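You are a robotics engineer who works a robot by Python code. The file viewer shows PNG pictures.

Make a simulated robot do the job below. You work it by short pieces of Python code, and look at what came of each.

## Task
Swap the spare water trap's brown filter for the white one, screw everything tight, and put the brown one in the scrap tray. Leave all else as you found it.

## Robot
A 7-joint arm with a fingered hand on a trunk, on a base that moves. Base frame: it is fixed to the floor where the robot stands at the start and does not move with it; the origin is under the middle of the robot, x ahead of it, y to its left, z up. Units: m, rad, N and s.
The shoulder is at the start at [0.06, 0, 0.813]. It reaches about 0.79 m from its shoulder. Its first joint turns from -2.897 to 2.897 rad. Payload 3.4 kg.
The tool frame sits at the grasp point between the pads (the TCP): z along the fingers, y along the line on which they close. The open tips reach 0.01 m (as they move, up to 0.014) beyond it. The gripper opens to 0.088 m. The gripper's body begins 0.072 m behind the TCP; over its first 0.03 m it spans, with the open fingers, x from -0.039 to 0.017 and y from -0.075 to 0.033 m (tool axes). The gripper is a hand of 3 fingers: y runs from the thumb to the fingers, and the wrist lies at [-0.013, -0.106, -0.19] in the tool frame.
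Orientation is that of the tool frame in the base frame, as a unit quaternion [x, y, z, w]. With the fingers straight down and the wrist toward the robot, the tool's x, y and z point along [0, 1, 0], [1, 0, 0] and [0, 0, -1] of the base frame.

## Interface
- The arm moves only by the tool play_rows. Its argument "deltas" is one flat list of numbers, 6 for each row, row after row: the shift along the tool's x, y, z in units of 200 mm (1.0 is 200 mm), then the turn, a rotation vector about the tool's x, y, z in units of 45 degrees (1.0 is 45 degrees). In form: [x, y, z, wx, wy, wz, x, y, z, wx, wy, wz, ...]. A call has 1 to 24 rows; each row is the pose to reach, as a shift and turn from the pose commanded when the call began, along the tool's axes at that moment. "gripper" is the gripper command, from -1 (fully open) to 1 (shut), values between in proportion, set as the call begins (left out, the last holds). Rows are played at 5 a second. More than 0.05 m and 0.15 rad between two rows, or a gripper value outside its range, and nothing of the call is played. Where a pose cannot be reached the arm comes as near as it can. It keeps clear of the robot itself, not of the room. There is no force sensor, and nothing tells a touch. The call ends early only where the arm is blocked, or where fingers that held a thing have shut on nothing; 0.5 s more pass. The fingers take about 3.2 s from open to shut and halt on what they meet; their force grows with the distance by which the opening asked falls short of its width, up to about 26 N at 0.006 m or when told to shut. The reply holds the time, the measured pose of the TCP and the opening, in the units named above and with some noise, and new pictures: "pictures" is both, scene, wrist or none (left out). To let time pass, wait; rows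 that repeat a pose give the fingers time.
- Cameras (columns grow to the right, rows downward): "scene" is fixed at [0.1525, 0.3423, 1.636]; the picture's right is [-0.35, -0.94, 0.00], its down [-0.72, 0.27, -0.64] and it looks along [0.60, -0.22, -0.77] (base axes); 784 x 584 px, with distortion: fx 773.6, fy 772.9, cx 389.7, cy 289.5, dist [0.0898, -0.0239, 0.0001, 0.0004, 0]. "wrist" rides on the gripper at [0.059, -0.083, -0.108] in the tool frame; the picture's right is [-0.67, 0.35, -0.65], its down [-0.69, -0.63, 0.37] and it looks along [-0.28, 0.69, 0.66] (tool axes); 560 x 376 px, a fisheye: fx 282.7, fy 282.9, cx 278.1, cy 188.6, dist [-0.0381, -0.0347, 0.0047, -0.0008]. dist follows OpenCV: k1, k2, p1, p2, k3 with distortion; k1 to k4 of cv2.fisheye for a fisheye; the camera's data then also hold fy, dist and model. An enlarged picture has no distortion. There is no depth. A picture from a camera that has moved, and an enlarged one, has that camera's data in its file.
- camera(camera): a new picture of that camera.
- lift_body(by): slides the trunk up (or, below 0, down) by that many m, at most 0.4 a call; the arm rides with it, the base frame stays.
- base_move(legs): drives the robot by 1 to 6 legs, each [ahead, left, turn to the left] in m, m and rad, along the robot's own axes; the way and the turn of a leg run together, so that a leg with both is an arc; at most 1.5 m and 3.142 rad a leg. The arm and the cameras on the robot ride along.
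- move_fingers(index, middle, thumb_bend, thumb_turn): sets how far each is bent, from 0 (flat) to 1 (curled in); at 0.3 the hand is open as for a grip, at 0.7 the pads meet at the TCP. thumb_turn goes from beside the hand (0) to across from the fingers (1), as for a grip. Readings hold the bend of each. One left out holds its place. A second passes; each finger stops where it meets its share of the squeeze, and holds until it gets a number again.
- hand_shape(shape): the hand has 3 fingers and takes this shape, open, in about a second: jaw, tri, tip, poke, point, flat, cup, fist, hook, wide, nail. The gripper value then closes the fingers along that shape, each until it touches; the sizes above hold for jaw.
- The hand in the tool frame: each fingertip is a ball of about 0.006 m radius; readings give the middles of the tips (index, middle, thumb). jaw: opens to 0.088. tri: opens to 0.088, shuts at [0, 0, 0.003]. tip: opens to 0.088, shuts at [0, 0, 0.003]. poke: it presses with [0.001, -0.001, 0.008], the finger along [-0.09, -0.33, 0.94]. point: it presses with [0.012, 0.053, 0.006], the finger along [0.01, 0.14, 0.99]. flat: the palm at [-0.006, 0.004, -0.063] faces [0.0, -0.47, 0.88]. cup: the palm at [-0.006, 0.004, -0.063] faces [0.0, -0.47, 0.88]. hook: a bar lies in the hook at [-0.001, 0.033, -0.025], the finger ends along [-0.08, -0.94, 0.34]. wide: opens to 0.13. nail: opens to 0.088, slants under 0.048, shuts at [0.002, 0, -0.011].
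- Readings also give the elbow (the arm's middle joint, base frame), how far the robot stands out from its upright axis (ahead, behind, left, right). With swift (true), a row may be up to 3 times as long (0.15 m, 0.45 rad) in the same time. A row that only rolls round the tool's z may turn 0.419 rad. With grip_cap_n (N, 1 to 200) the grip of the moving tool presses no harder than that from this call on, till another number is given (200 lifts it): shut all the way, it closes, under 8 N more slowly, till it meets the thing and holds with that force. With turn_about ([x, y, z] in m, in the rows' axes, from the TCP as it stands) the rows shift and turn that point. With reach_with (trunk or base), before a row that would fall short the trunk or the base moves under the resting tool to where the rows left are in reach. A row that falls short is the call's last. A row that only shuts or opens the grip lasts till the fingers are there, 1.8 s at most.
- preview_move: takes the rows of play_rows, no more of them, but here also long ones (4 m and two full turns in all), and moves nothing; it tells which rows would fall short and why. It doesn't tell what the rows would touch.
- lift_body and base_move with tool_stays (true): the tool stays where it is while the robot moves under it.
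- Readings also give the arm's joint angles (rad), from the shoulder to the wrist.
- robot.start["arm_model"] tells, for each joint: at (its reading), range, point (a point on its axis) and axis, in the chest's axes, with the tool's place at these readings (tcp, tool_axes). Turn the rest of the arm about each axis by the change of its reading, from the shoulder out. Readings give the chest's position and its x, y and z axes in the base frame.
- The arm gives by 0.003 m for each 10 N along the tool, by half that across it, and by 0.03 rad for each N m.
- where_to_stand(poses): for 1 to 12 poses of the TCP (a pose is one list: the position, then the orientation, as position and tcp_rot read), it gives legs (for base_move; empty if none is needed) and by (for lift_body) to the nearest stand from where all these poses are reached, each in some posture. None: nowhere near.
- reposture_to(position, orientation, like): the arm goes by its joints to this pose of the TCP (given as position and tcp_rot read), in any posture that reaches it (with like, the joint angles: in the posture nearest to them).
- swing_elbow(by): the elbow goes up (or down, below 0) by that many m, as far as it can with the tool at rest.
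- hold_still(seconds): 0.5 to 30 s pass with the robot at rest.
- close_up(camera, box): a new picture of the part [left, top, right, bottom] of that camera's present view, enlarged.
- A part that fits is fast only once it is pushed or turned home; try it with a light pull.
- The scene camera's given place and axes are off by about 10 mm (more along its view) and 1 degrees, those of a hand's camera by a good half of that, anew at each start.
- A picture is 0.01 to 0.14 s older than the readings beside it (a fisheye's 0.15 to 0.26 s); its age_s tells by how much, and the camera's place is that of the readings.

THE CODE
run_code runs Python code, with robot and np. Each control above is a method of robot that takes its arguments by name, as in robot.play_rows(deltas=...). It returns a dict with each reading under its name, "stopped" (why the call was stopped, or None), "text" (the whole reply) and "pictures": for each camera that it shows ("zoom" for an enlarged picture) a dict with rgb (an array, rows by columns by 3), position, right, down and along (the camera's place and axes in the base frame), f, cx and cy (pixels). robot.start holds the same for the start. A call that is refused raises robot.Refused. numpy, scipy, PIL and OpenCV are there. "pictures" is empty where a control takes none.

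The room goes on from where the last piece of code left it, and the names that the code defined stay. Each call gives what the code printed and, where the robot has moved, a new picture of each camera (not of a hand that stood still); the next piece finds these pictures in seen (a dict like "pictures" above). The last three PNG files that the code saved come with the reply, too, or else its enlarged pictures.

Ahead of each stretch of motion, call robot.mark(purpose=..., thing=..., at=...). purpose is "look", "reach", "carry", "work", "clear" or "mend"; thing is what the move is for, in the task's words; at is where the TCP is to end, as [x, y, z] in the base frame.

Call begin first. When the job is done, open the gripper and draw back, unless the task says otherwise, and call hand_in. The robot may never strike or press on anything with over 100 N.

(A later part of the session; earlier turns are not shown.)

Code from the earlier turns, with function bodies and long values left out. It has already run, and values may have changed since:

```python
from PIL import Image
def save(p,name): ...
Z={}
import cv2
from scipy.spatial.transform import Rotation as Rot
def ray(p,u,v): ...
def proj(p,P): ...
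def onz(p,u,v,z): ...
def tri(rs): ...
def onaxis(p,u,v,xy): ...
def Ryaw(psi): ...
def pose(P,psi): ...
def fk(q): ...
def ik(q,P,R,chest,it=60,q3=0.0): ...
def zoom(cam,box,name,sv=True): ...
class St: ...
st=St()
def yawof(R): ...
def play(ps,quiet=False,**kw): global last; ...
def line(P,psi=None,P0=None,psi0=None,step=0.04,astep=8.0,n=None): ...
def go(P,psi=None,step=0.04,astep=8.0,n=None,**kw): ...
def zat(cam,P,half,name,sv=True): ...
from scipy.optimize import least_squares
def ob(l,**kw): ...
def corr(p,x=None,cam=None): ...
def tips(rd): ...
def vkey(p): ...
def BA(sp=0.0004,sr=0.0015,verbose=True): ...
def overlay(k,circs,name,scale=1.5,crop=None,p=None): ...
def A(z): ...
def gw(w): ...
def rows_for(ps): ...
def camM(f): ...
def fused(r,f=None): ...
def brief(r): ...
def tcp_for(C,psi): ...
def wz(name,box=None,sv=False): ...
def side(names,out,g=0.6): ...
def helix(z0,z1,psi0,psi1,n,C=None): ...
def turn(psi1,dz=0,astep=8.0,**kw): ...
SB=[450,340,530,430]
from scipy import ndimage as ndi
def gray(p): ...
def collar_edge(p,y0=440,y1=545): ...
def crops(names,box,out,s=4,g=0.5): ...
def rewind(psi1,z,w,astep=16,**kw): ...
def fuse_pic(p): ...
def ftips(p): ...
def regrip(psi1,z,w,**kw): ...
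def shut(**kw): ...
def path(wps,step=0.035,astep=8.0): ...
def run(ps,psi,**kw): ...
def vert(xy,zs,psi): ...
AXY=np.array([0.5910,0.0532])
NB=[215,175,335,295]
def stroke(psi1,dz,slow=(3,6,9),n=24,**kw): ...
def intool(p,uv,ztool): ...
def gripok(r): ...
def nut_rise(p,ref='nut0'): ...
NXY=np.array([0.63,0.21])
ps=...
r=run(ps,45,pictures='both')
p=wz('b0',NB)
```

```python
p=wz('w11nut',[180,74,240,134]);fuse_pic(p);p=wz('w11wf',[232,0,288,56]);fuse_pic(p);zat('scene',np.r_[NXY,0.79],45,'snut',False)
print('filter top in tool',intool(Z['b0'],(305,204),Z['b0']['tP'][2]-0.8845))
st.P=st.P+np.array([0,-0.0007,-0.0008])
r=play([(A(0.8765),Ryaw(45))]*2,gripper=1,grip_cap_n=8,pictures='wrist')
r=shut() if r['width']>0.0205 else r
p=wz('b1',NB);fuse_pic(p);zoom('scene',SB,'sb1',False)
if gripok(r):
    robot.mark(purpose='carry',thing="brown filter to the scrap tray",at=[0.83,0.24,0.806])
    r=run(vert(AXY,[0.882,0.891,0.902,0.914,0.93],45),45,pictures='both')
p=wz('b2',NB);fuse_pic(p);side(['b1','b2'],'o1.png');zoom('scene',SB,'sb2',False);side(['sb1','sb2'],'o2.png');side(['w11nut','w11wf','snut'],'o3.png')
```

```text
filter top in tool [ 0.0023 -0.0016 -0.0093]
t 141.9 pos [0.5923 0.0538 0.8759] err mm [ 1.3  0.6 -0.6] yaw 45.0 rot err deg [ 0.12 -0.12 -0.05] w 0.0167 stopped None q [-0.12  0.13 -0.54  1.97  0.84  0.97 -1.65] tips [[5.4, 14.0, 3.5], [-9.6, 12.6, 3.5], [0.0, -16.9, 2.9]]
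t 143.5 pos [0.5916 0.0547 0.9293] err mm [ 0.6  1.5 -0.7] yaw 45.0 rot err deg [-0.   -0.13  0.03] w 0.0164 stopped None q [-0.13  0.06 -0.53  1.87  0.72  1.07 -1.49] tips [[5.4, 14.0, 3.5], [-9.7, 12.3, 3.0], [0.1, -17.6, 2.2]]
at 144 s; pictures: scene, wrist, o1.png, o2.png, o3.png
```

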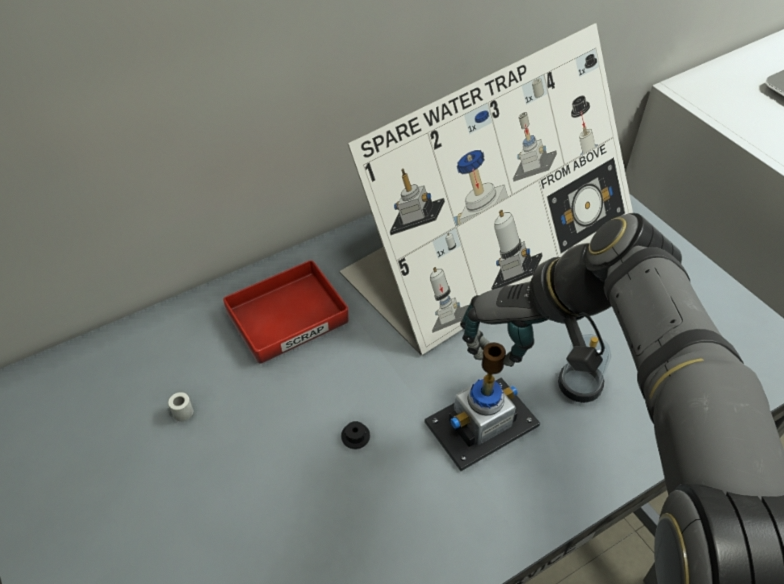

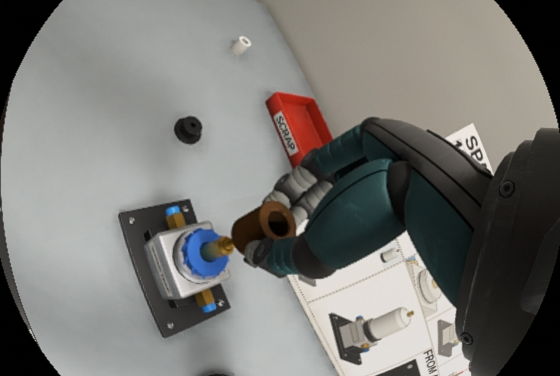

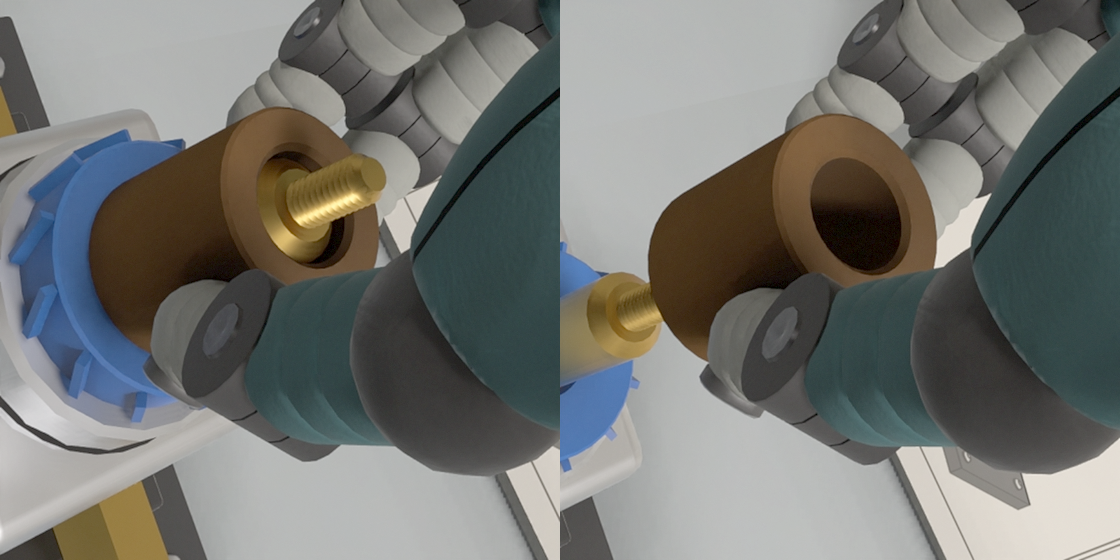

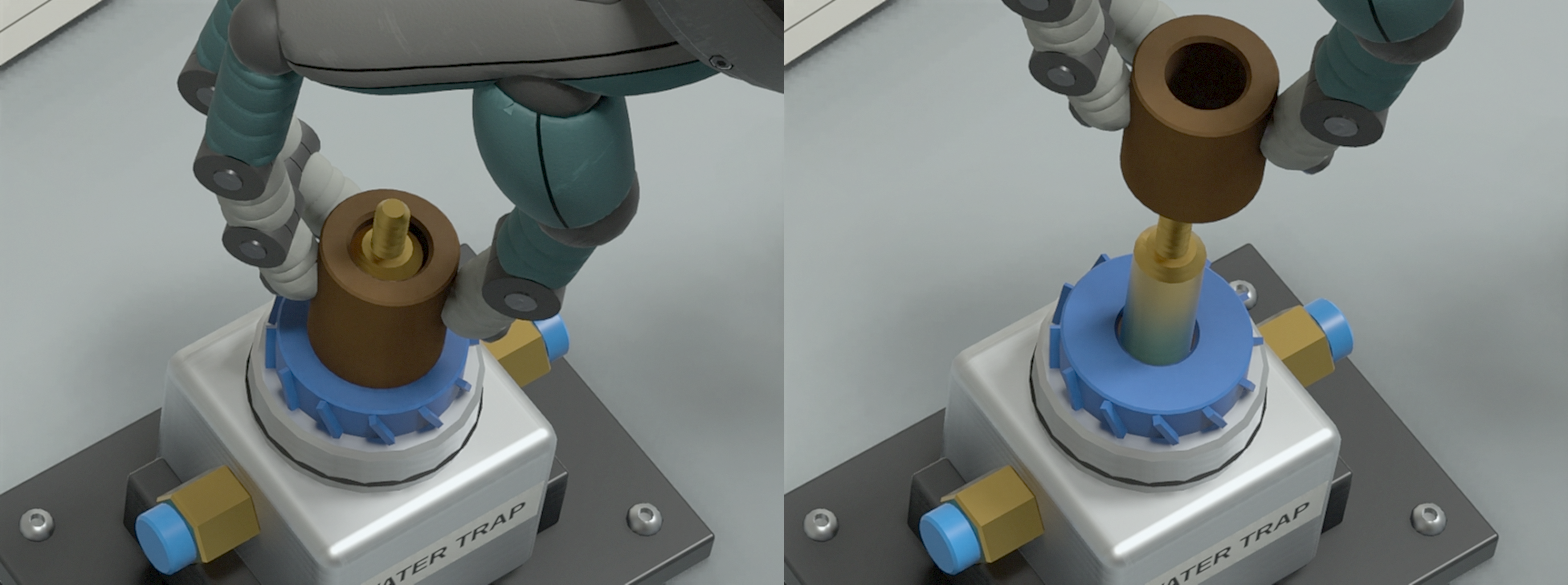

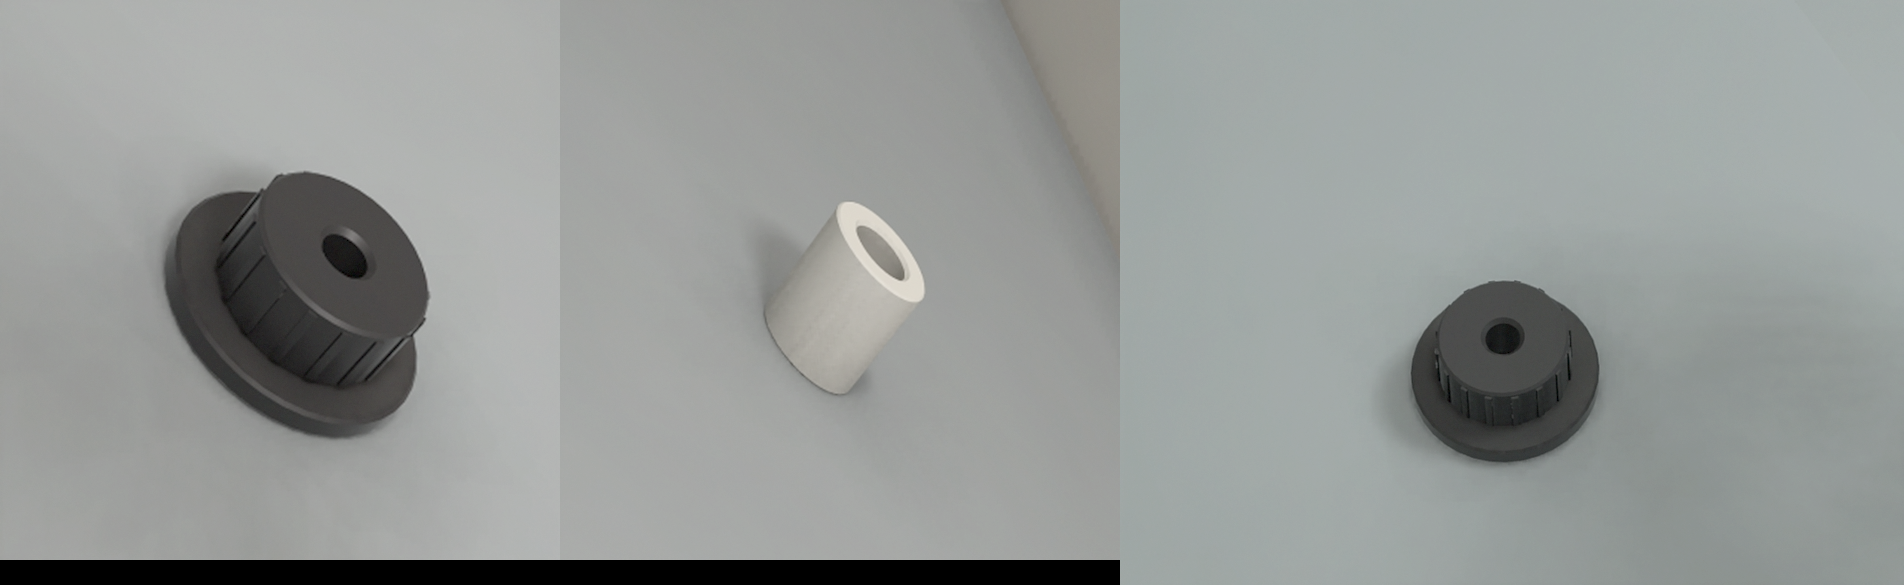

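```python
ob('wf',w10wf=(330,246),w11wf=(321.5,251));ob('nutT',w11nut=(348,253),snut=(382,336),nut_down=(284,233))
LM=BA(0.0003,0.001,verbose=False);print(LM['nutT'])
pt=corr(Z['tray']);TC=np.array([onz(pt,*a,0.810) for a in [(268,475),(120,240),(510,72),(672,285)]]);print(TC,TC.mean(0))
print([tri([ray(pt,*a),ray(corr(Z['w2tray']),*b)]) for a,b in [((268,475),(273,366)),((510,130),(448,309)),((510,72),(462,276))]])
TXY=np.array([0.835,0.243])
ps=path([([0.68,0.175,0.925],32),([0.80,0.238,0.885],20),([0.835,0.243,0.845],16)],step=0.04)+vert(TXY,[0.823,0.811,0.806],16)
print(len(ps),robot.preview_move(deltas=rows_for(ps))['text'])
```

```text
rms 0.7583197744358003 {'wrist': array([ 0.0001,  0.0073, -0.004 , -0.0026,  0.0021, -0.0008]), 'scene': array([ 0.0055,  0.0001,  0.0087,  0.0105, -0.0014,  0.002 ])} [0.0004 0.0003 0.0005 0.0011 0.0011 0.0011 0.0019 0.002  0.0013 0.0022
 0.002  0.0012]
cB [0.5407 0.1043 0.7883] [0.0002 0.0003 0.0006]
drain [0.5907 0.0533 0.9317] [0.0002 0.0002 0.0006]
nut [0.5908 0.0534 0.8995] [0.0002 0.0002 0.0006]
wf [0.7388 0.4    0.8076] [0.0006 0.0004 0.0007]
[[-0.3985 -0.087   0.0657  0.2713 -2.4029 -0.0207]
 [ 0.2731  0.041   0.1239 -0.5019  1.8433  0.3444]
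 [ 0.3022 -0.1159 -0.0348  0.4215  1.3364  1.0206]
 [ 0.4923 -0.0616 -0.0096  0.0884  1.1369  0.6084]
 [ 0.0645  0.28   -0.0399 -0.4759  0.1069 -0.0188]
 [ 0.085  -0.0521 -0.0418  0.2295  0.2611  0.1423]
 [-0.4597 -0.209   0.0282  0.2516 -0.598   1.0247]
 [-0.3755  0.5517 -0.2267 -1.838  -0.8204 -1.57  ]
 [ 0.3433  0.2797  0.0525  0.0311  0.4008 -0.9505]
 [ 0.1105 -0.2712 -0.0817  0.2436  0.0951  0.243 ]
 [-0.3655 -0.0398  0.0698  0.7103 -1.1946 -0.8515]]
big ('cB', 'w4trap', (367, 326)) [ 0.4671 -2.6238]
big ('sC', 'w6trap', (24, 191)) [ 2.0452 -0.6889]
big ('cC', 'w7trap', (186, 35)) [-2.2389  0.1259]
[0.6302 0.2073 0.7956]
[[0.7776 0.2908 0.81  ]
 [0.8805 0.3118 0.81  ]
 [0.9061 0.1794 0.81  ]
 [0.8043 0.1584 0.81  ]] [0.8421 0.2351 0.81  ]
[(array([0.785 , 0.2911, 0.8011]), [np.float64(0.0009046339566281625), np.float64(0.0009046339566279435)]), (array([0.9049, 0.1822, 0.7849]), [np.float64(0.0004327789027379262), np.float64(0.00043277890273771497)]), (array([0.9099, 0.1798, 0.8071]), [np.float64(0.001302536567370372), np.float64(0.0013025365673705667)])]
12 every row is in reach
fingertips at the last pose, as now bent (base frame): [[0.847, 0.252, 0.802], [0.849, 0.237, 0.803], [0.817, 0.239, 0.804]]
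at 144 s; pictures: scene, wrist
```

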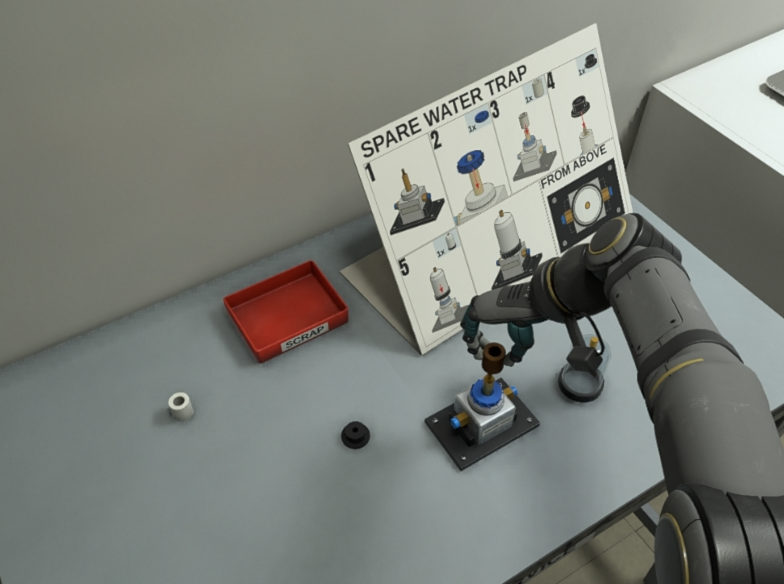

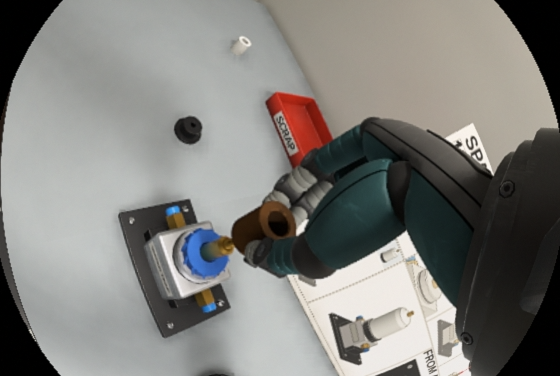

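```python
TXY=np.array([0.839,0.243])
robot.mark(purpose='carry',thing="brown filter to the scrap tray",at=[0.839,0.243,0.803])
ps=path([([0.68,0.175,0.925],32),([0.80,0.238,0.885],20),([0.839,0.243,0.842],16)],step=0.04)+vert(TXY,[0.82,0.808,0.803],16)
r=run(ps,16,pictures='both')
p=wz('b3',NB);fuse_pic(p);side(['b2','b3'],'o1.png');zat('scene',np.r_[TXY,0.79],60,'st1')
```

```text
t 146.5 pos [0.8383 0.2439 0.8039] err mm [-0.7  0.9  0.9] yaw 15.8 rot err deg [ 0.15  0.05 -0.17] w 0.0172 stopped None q [-0.37  1.06 -0.44  0.81  0.61  0.72 -0.35] tips [[5.4, 14.0, 3.5], [-9.3, 11.9, 2.3], [0.1, -17.6, 2.2]]
at 147 s; pictures: scene, wrist, o1.png, st1.png
```

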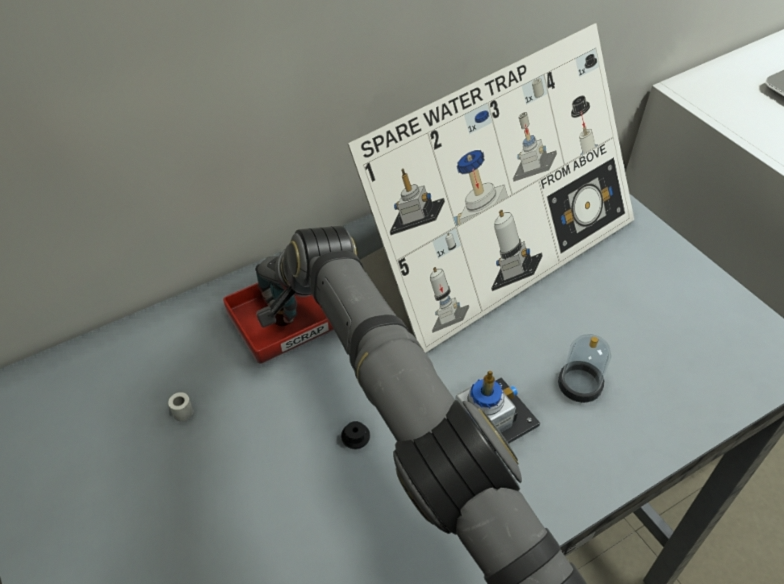

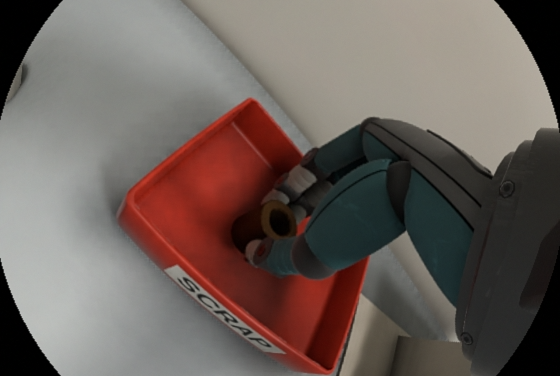

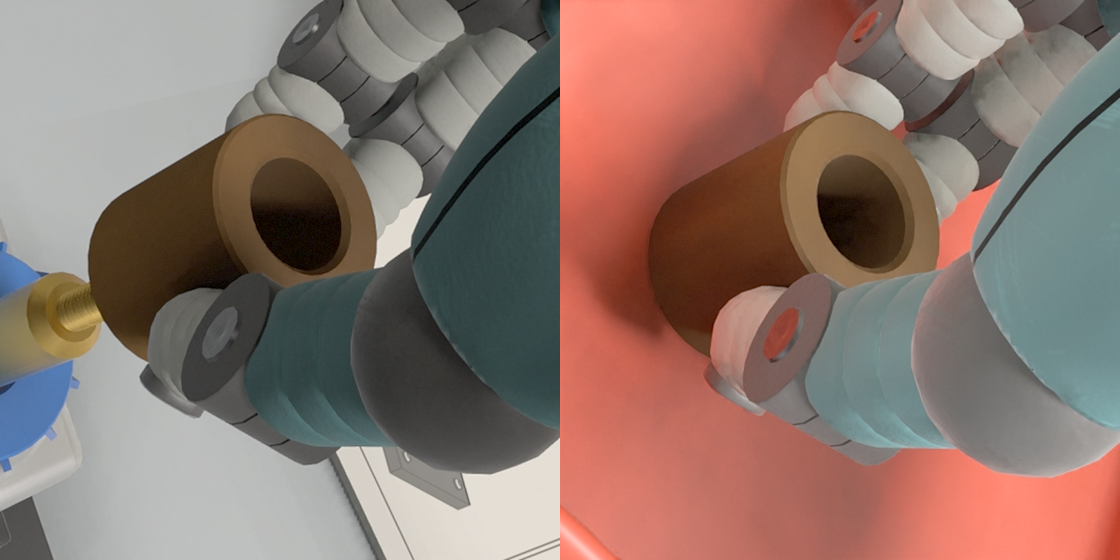

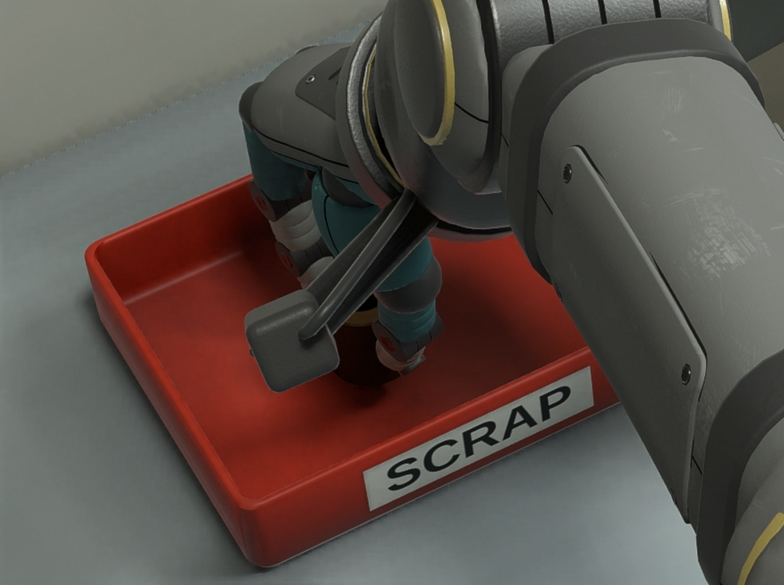

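```python
robot.mark(purpose='clear',thing="brown filter",at=[0.839,0.243,0.845])
r=play([(st.P.copy(),st.R.copy())],gripper=gw(0.042),pictures='wrist')
WXY=np.array([0.7388,0.400])
robot.mark(purpose='reach',thing="white filter",at=[0.7388,0.400,0.801])
OFF=np.array([-0.0005,0,0]);Pw=tcp_for(np.r_[WXY,0.801],45)
ps=path([([0.839,0.243,0.835],16),([0.81,0.30,0.865],27),([0.755,0.385,0.86],42),(np.r_[Pw[:2],0.835],45)],step=0.032)+vert(Pw,[0.818,0.807,0.8015],45)
print(len(ps),robot.preview_move(deltas=rows_for(ps))['text'])
r=run(ps,45,pictures='both')
p=wz('f0',NB);fuse_pic(p);side(['b0','f0'],'o1.png');zoom('scene',[130,370,230,445],'sf0')
```

```text
t 147.9 pos [0.8385 0.243  0.8031] err mm [-0.5  0.   0.1] yaw 15.8 rot err deg [ 0.18  0.15 -0.23] w 0.0413 stopped None q [-0.36  1.06 -0.44  0.81  0.61  0.72 -0.35] tips [[5.7, 26.3, 3.4], [-9.1, 26.6, 1.8], [-0.2, -27.7, 1.5]]
11 every row is in reach
fingertips at the last pose, as now bent (base frame): [[0.753, 0.424, 0.799], [0.764, 0.414, 0.799], [0.719, 0.381, 0.8]]
t 150.7 pos [0.7388 0.4015 0.8019] err mm [0.3 1.2 0.4] yaw 44.9 rot err deg [-0.14 -0.05 -0.07] w 0.0421 stopped None q [-0.57  0.87 -0.25  1.11  0.66  0.64 -0.75] tips [[5.7, 26.3, 3.4], [-9.1, 26.6, 1.8], [-0.2, -27.7, 1.5]]
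at 151 s; pictures: scene, wrist, o1.png, sf0.png
```

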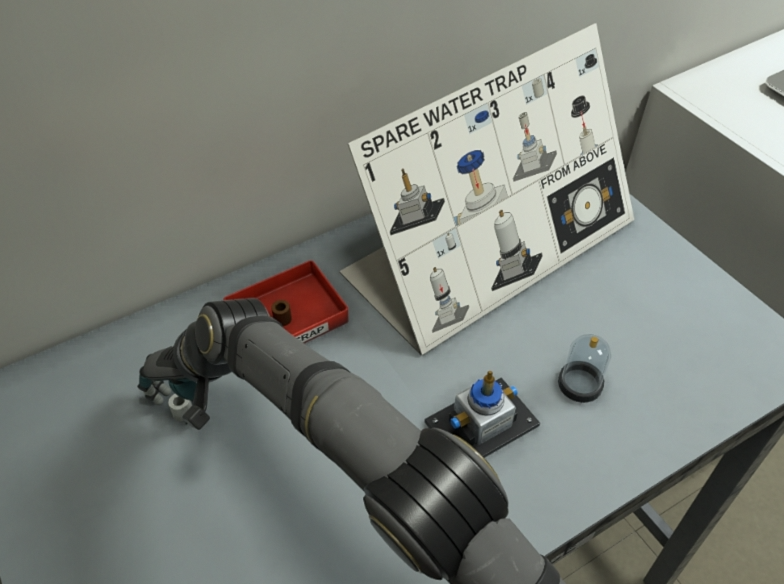

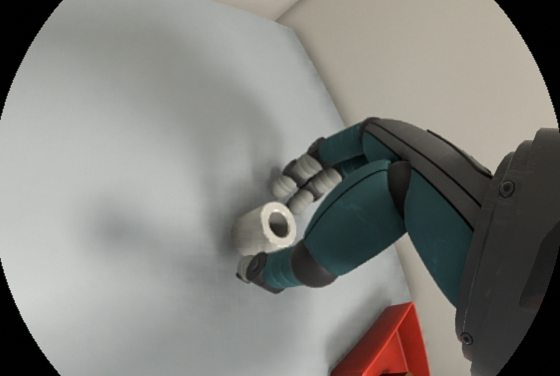

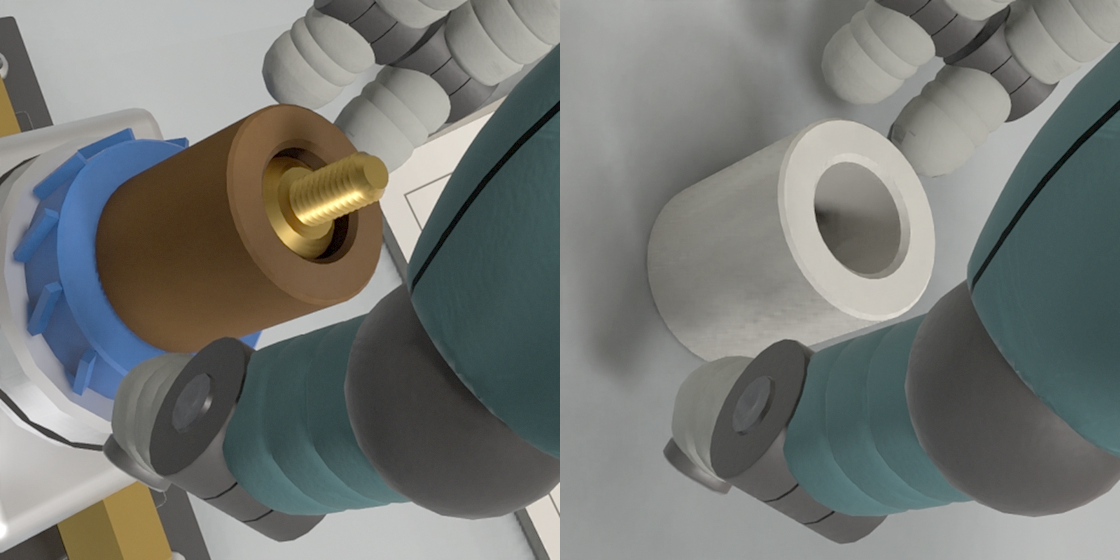

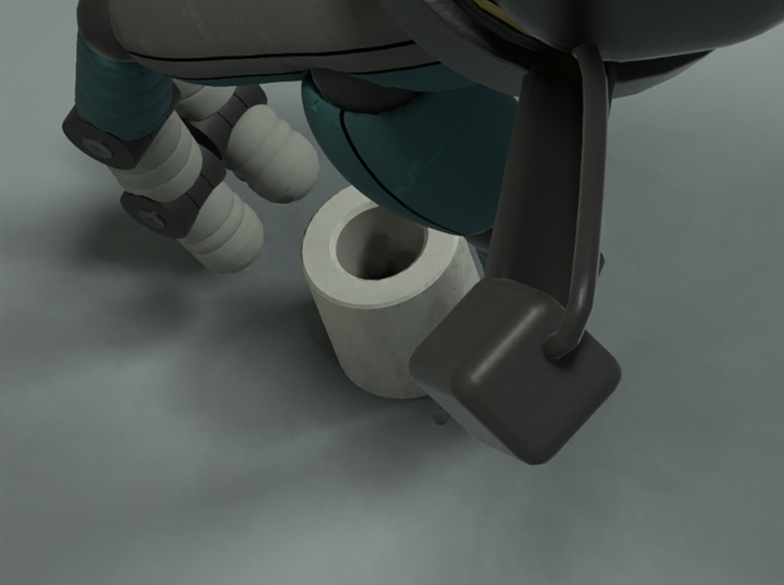

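```python
r=shut(grip_cap_n=8)
p=wz('f1',NB);fuse_pic(p)
if gripok(r):
    robot.mark(purpose='carry',thing="white filter onto the stem",at=list(A(0.877)))
    ps=path([(np.r_[Pw[:2],0.825],45),([0.70,0.31,0.90],45),([0.61,0.10,0.94],45),(A(0.925),45)],step=0.04)
    r=run(ps,45,pictures='both')
p=wz('f2',NB);fuse_pic(p);side(['f0','f1','f2'],'o1.png');zoom('scene',SB,'sf2',False);side(['sb2','sf2'],'o2.png')
```

```text
t 152.5 pos [0.7385 0.4014 0.802 ] err mm [0.  1.  0.5] yaw 44.9 rot err deg [-0.1  -0.05 -0.08] w 0.0189 stopped None q [-0.57  0.87 -0.25  1.11  0.66  0.64 -0.75] tips [[5.2, 15.0, 2.5], [-10.4, 14.5, 2.8], [-0.6, -16.3, 2.1]]
t 155.3 pos [0.5922 0.0537 0.9239] err mm [ 1.2  0.5 -1.1] yaw 44.9 rot err deg [-0.01 -0.13 -0.06] w 0.0172 stopped None q [-0.05  0.06 -0.46  1.88  0.73  1.06 -1.5 ] tips [[5.2, 15.0, 2.5], [-10.4, 14.5, 2.8], [-1.1, -15.4, 2.7]]
at 155 s; pictures: scene, wrist, o1.png, o2.png
```

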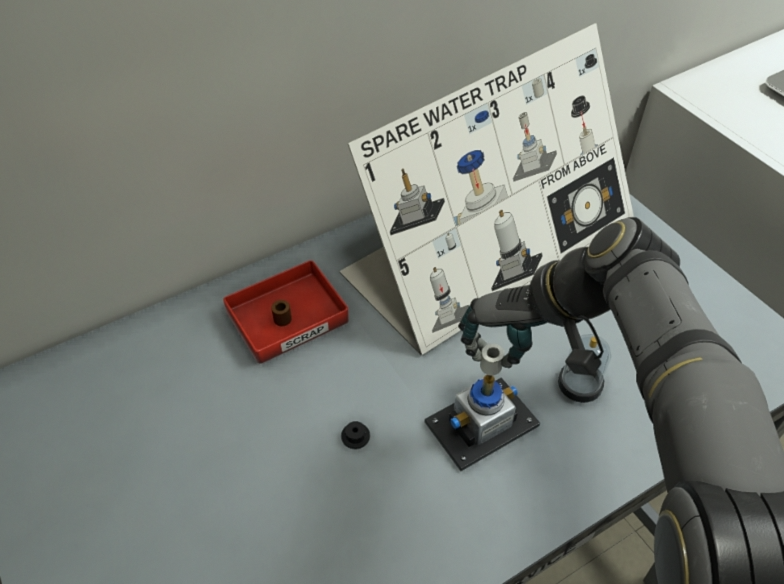

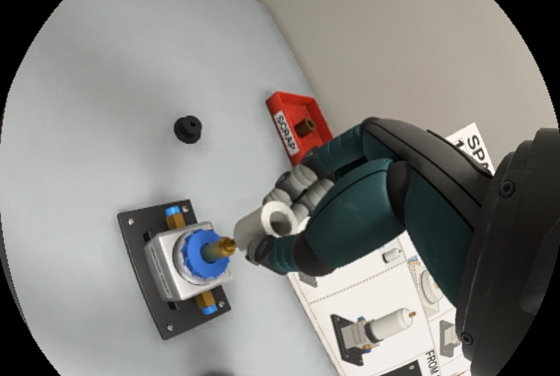

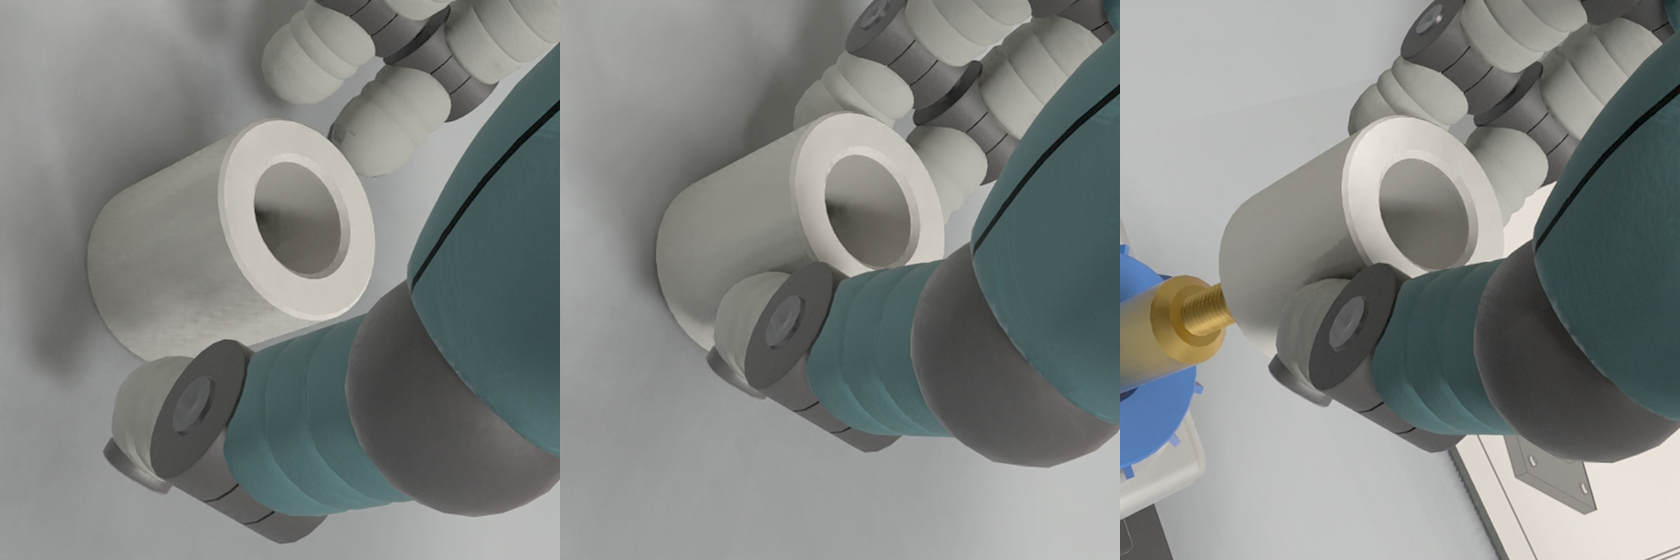

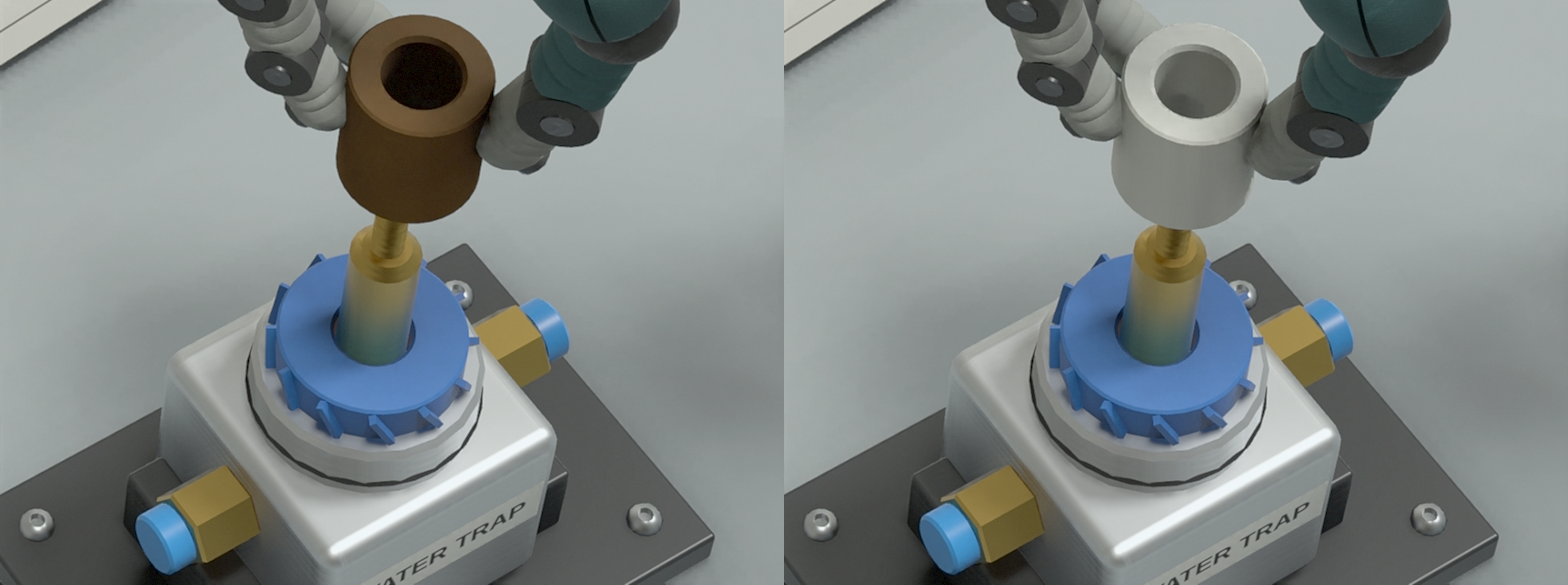

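```python
def frame(x):
    return np.array(x[:3]),Rot.from_rotvec([x[3],x[4],0]).as_matrix()
def circ(x,z,r,a=np.linspace(0,2*np.pi,361)):
    C,R=frame(x);return C+np.stack([r*np.cos(a),r*np.sin(a),z+0*a],1)@R.T
def cdist(uvs,pt):
    d=np.linalg.norm(uvs-pt,axis=1);i=int(np.argmin(d[:-1]));t=uvs[i+1]-uvs[i-1 if i else -2];t/=np.linalg.norm(t)
    n=np.array([t[1],-t[0]]);return (pt-uvs[i])@n,n
def snap(p,pt,n,w=3):
    im=np.sqrt(np.asarray(p['rgb']).astype(float));s=np.arange(-w-3,w+3.01,0.25);t=np.array([-n[1],n[0]])
    prof=np.mean([[ndi.map_coordinates(im[:,:,c],[pt[1]+s*n[1]+k*t[1],pt[0]+s*n[0]+k*t[0]],order=1) for c in range(3)] for k in range(-3,4)],0)
    g=np.linalg.norm(ndi.gaussian_filter1d(prof,3,axis=1,order=1),axis=0);g[np.abs(s)>w]=0
    return pt+s[np.argmax(g)]*n
def fitpose(x0,data,free=(0,1,2,3,4),verbose=True):
    # data: (corrected pic, z, r, [points])
    x=np.array(x0,float);D=[(p,z,r,[np.array(q,float) for q in pts]) for p,z,r,pts in data];free=list(free)
    def res(y):
        xx=x.copy();xx[free]=y
        return np.concatenate([[cdist(uv,q)[0] for q in pts] for p,z,r,pts in D for uv in [proj(p,circ(xx,z,r))]])
    for it in range(2):
        s=least_squares(res,x[free],x_scale=np.array([1e-3]*3+[0.03]*2)[free],diff_step=None,loss='soft_l1');x[free]=s.x
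        if it==0: D=[(p,z,r,[snap(p,q,cdist(uv,q)[1]) for q in pts]) for p,z,r,pts in D for uv in [proj(p,circ(x,z,r))]]
    if verbose: print('pose',x[:3],'tilt deg',np.degrees(x[3:]).round(2),'res',s.fun.round(1))
    return x
def show(p,x,cs,name,scale=1.6,crop=None):
    im=np.asarray(p['rgb']);o=np.zeros(2)
    if crop: im=im[crop[1]:crop[3],crop[0]:crop[2]];o=np.array(crop[:2])
    im=cv2.resize((255*(im/255.)**0.6).astype(np.uint8),None,fx=scale,fy=scale,interpolation=cv2.INTER_CUBIC)
    for xx,z,r in [(x,z,r) for z,r in cs]+[(np.r_[A(0),0,0],z,r) for z,r in STEM]:
        for u in (proj(p,circ(xx,z,r)[::8])-o+.5)*scale-.5: cv2.circle(im,(int(round(u[0])),int(round(u[1]))),1,(255,0,0) if xx is x else (0,255,0),-1)
    Image.fromarray(im).save(name)
STEM=[(0.8935,0.002),(0.8835,0.0043),(0.8815,0.006),(0.8565,0.0165)]
pw,psn=corr(Z['f2']),corr(Z['sf2'])
xf=fitpose([0.592,0.054,0.931,0,0],[(pw,-0.0005,0.012,[(222,183),(275,116),(245,250)]),(pw,0,0.0115,[(383,235),(350,152)]),(pw,-0.0275,0.012,[(100,258),(113,213),(118,320)]),
 (psn,-0.0005,0.012,[(340,85),(484,90),(408,147)]),(psn,0,0.0116,[(413,23)]),(psn,-0.0275,0.012,[(398,229),(329,175),(467,188),(350,211),(445,215)])])
FC=[(0,0.0115),(-0.0005,0.012),(-0.0275,0.012),(0,0.0075)]
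show(pw,xf,FC,'o1.png');show(psn,xf,FC,'o2.png',2,(240,0,540,460))
```

```text
pose [0.5915 0.0536 0.9317] tilt deg [-1.4  -1.86] res [-2.7  1.5  4.  -3.  -1.1 -0.7  0.6 -2.4 -0.5 -1.5 -1.6 -4.6 -0.2 -1.8
  0.5 -0.5 -0.7]
at 155 s; pictures: o1.png, o2.png
```

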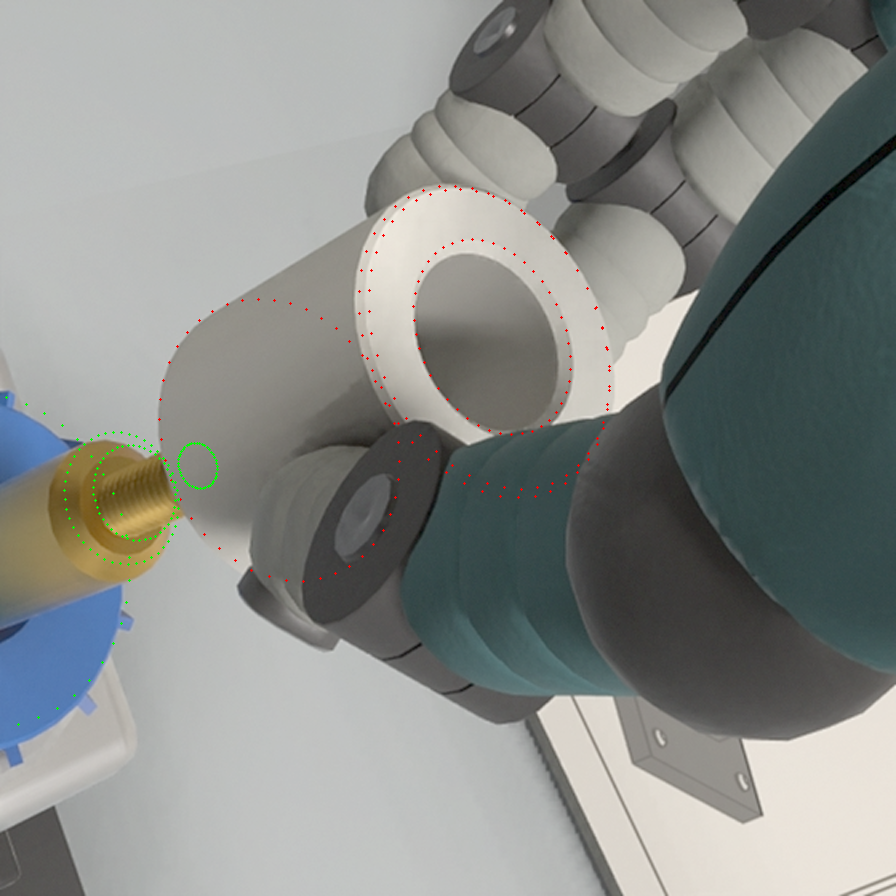

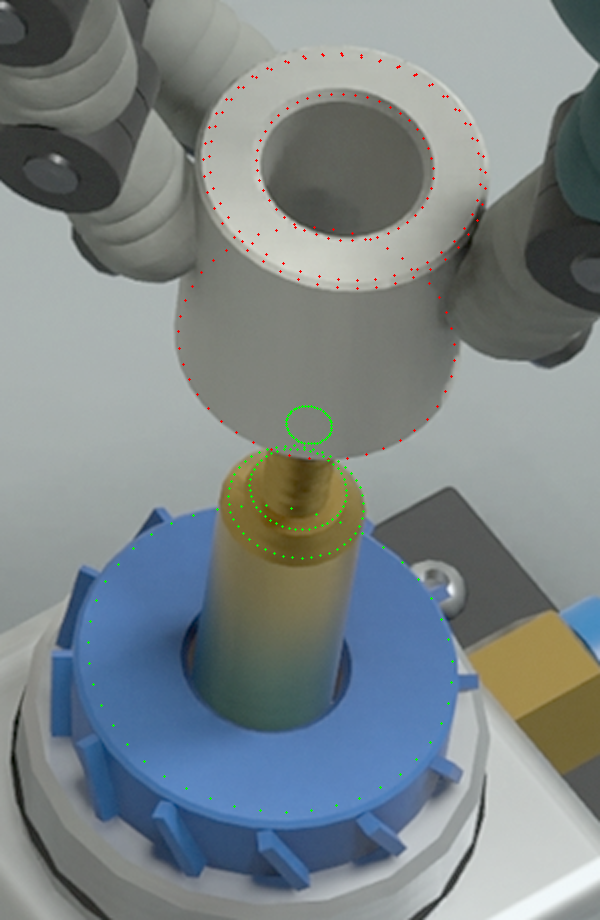

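```python
xf=fitpose(xf,[(pw,-0.0005,0.0122,[(222,183),(275,116)]),(pw,0,0.0118,[(383,235),(350,152)]),(pw,-0.0275,0.0122,[(100,258),(113,213),(118,320)]),
 (psn,-0.0005,0.0122,[(340,85),(484,90),(408,147)]),(psn,0,0.0118,[(413,23)]),(psn,-0.0275,0.0122,[(398,229),(329,175),(467,188),(350,211),(445,215)])])
xs=fitpose(np.r_[A(0.881),0,0],[(pw,0,0.0063,[(31,312),(62,275),(72,364),(100,345),(40,340)]),(psn,0,0.0063,[(350,250),(422,256),(386,282),(362,232)])],free=(0,1,2))
C,Rf=frame(xf);bot=C+Rf@[0,0,-0.028];print('top',C,'bottom',bot,'stem',xs[:3],'bottom-stem',(bot-xs[:3])*1000,'TCP',pw['tP'],st.P)
```

```text
pose [0.5916 0.0534 0.9313] tilt deg [-1.14 -2.5 ] res [-0.5  0.5 -1.3 -0.8 -0.6  0.1 -1.2 -0.1  0.3 -0.4 -3.4 -0.  -0.3  0.6
  0.1 -0.7]
pose [0.5921 0.0526 0.8778] tilt deg [0. 0.] res [-2.3 -2.6 -1.3 -0.2 -1.4 -1.7 -0.8  2.8 -4. ]
top [0.5916 0.0534 0.9313] bottom [0.5929 0.0528 0.9033] stem [0.5921 0.0526 0.8778] bottom-stem [ 0.7155  0.243  25.5944] TCP [0.5922 0.0537 0.9239] [0.591  0.0532 0.925 ]
at 155 s; pictures: none, as the robot has not moved
```

```python
RT=Rot.from_rotvec(np.radians([1.2,2.2,0])).as_matrix()@Ryaw(45)
FXY=np.array([0.5898,0.0531])
r=play([(np.r_[FXY,z],RT) for z in (0.917,0.908)],pictures='wrist')
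p=wz('f3',NB,True);fuse_pic(p);zoom('scene',SB,'sf3')
```

```text
t 156.4 pos [0.5904 0.0536 0.9077] err mm [ 0.6  0.5 -0.3] yaw 45.0 rot err deg [ 0.15  0.08 -0.05] w 0.0166 stopped None q [-0.04  0.11 -0.46  1.88  0.75  1.08 -1.52] tips [[5.2, 15.0, 2.5], [-10.3, 14.0, 4.1], [-1.1, -15.4, 2.7]]
at 156 s; pictures: scene, wrist, f3.png, sf3.png
```

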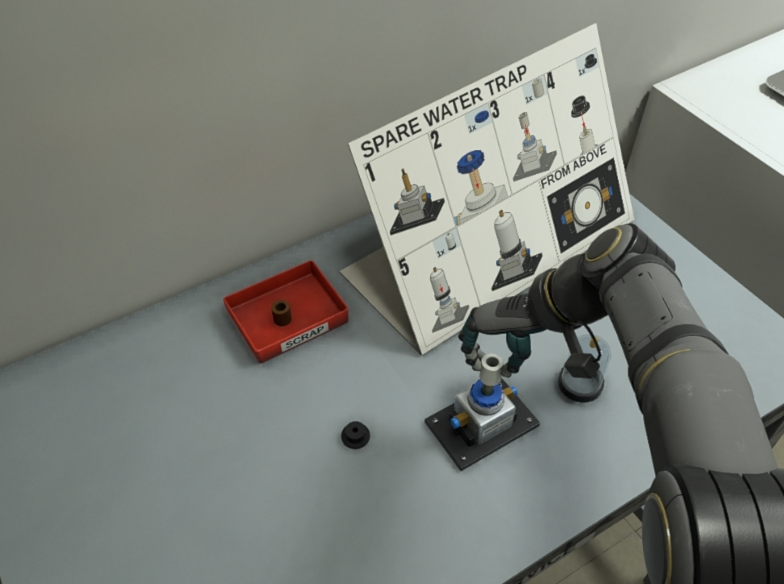

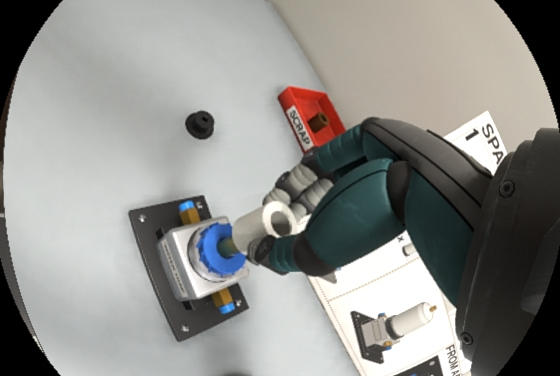

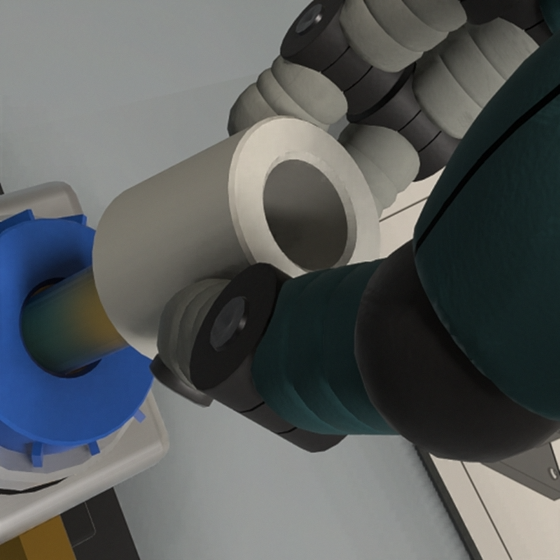

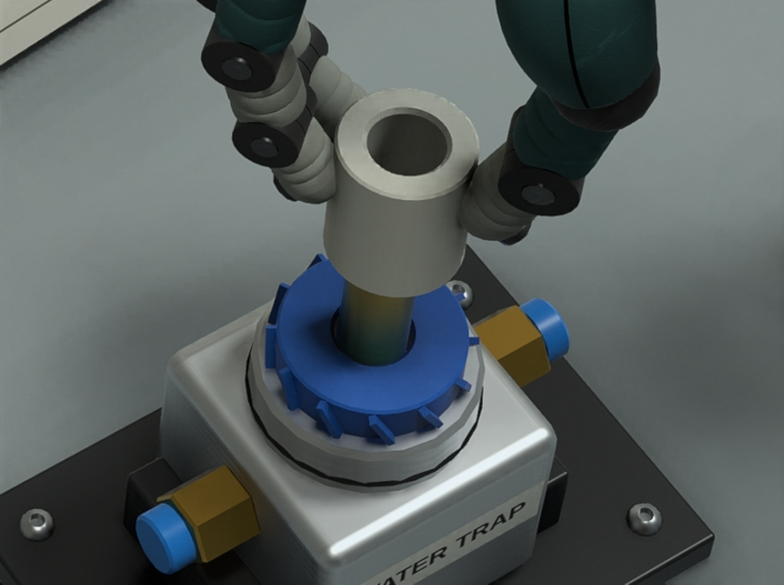

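```python
print(proj(corr(Z['sf3']),[A(0.886),A(0.914)]))
FXY=FXY+[-0.0002,0.0012]
r=play([(np.r_[FXY,z],RT) for z in (0.906,0.902,0.897)],pictures='wrist')
p=wz('f4',NB);fuse_pic(p);zoom('scene',SB,'sf4',False)
if fused(r)[0][2]-st.P[2]<0.001 and gripok(r):
    pass
side(['f3','f4'],'o1.png');side(['sf3','sf4'],'o2.png')
```

```text
[[390.0072 236.0959]
 [405.4429 144.4637]]
t 157.4 pos [0.5907 0.0547 0.8973] err mm [1.1 0.4 0.3] yaw 45.0 rot err deg [ 0.15  0.07 -0.06] w 0.0164 stopped None q [-0.04  0.12 -0.45  1.9   0.77  1.05 -1.54] tips [[4.4, 15.2, 4.3], [-10.3, 14.0, 4.1], [-1.1, -15.4, 2.7]]
at 157 s; pictures: scene, wrist, o1.png, o2.png
```

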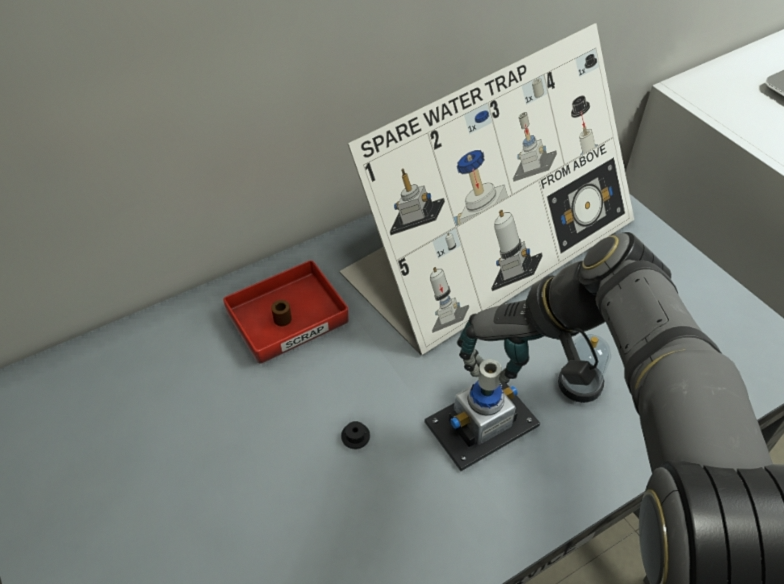

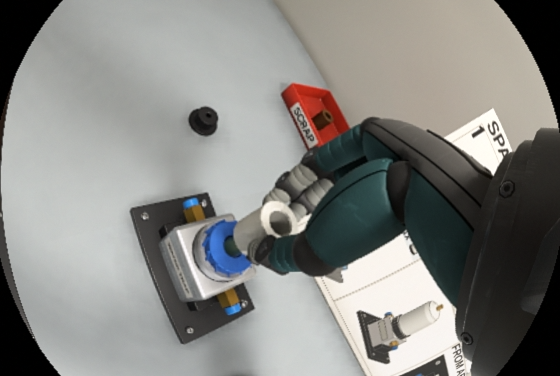

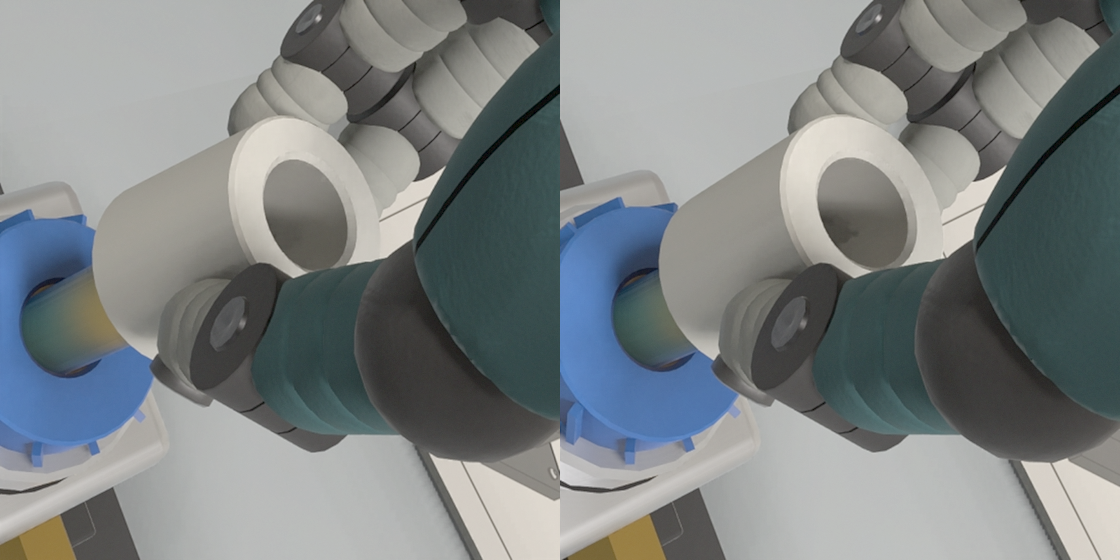

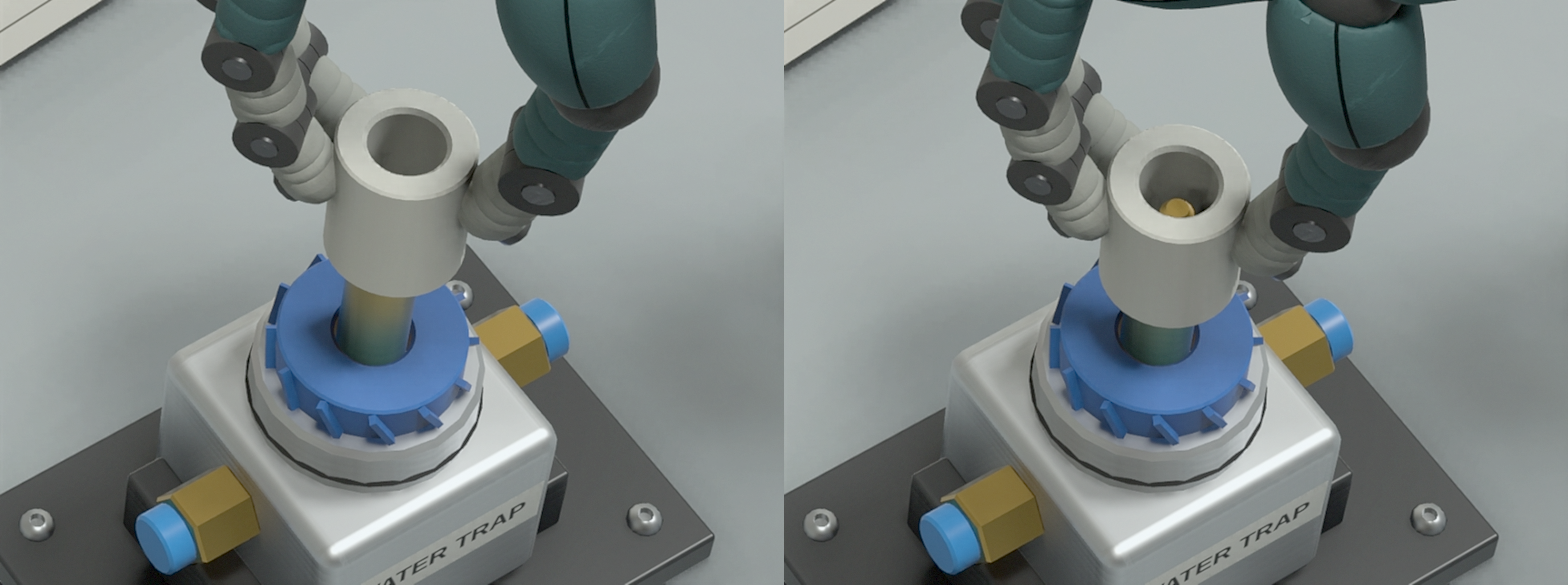

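```python
FXY=FXY+[0.0002,-0.0002]
r=play([(np.r_[FXY,z],RT) for z in (0.89,0.883,0.879,0.8765)],pictures='wrist')
p=wz('f5',NB);fuse_pic(p);zoom('scene',SB,'sf5',False)
side(['b1','f5'],'o1.png');side(['sb1','sf5'],'o2.png')
```

```text
t 158.7 pos [0.5902 0.0553 0.8776] err mm [0.4 1.2 1.1] yaw 44.9 rot err deg [ 0.24  0.07 -0.12] w 0.018 stopped None q [-0.03  0.15 -0.45  1.94  0.81  1.01 -1.6 ] tips [[5.4, 14.6, 3.3], [-9.3, 14.5, 2.5], [-0.9, -15.6, 2.1]]
at 159 s; pictures: scene, wrist, o1.png, o2.png
```

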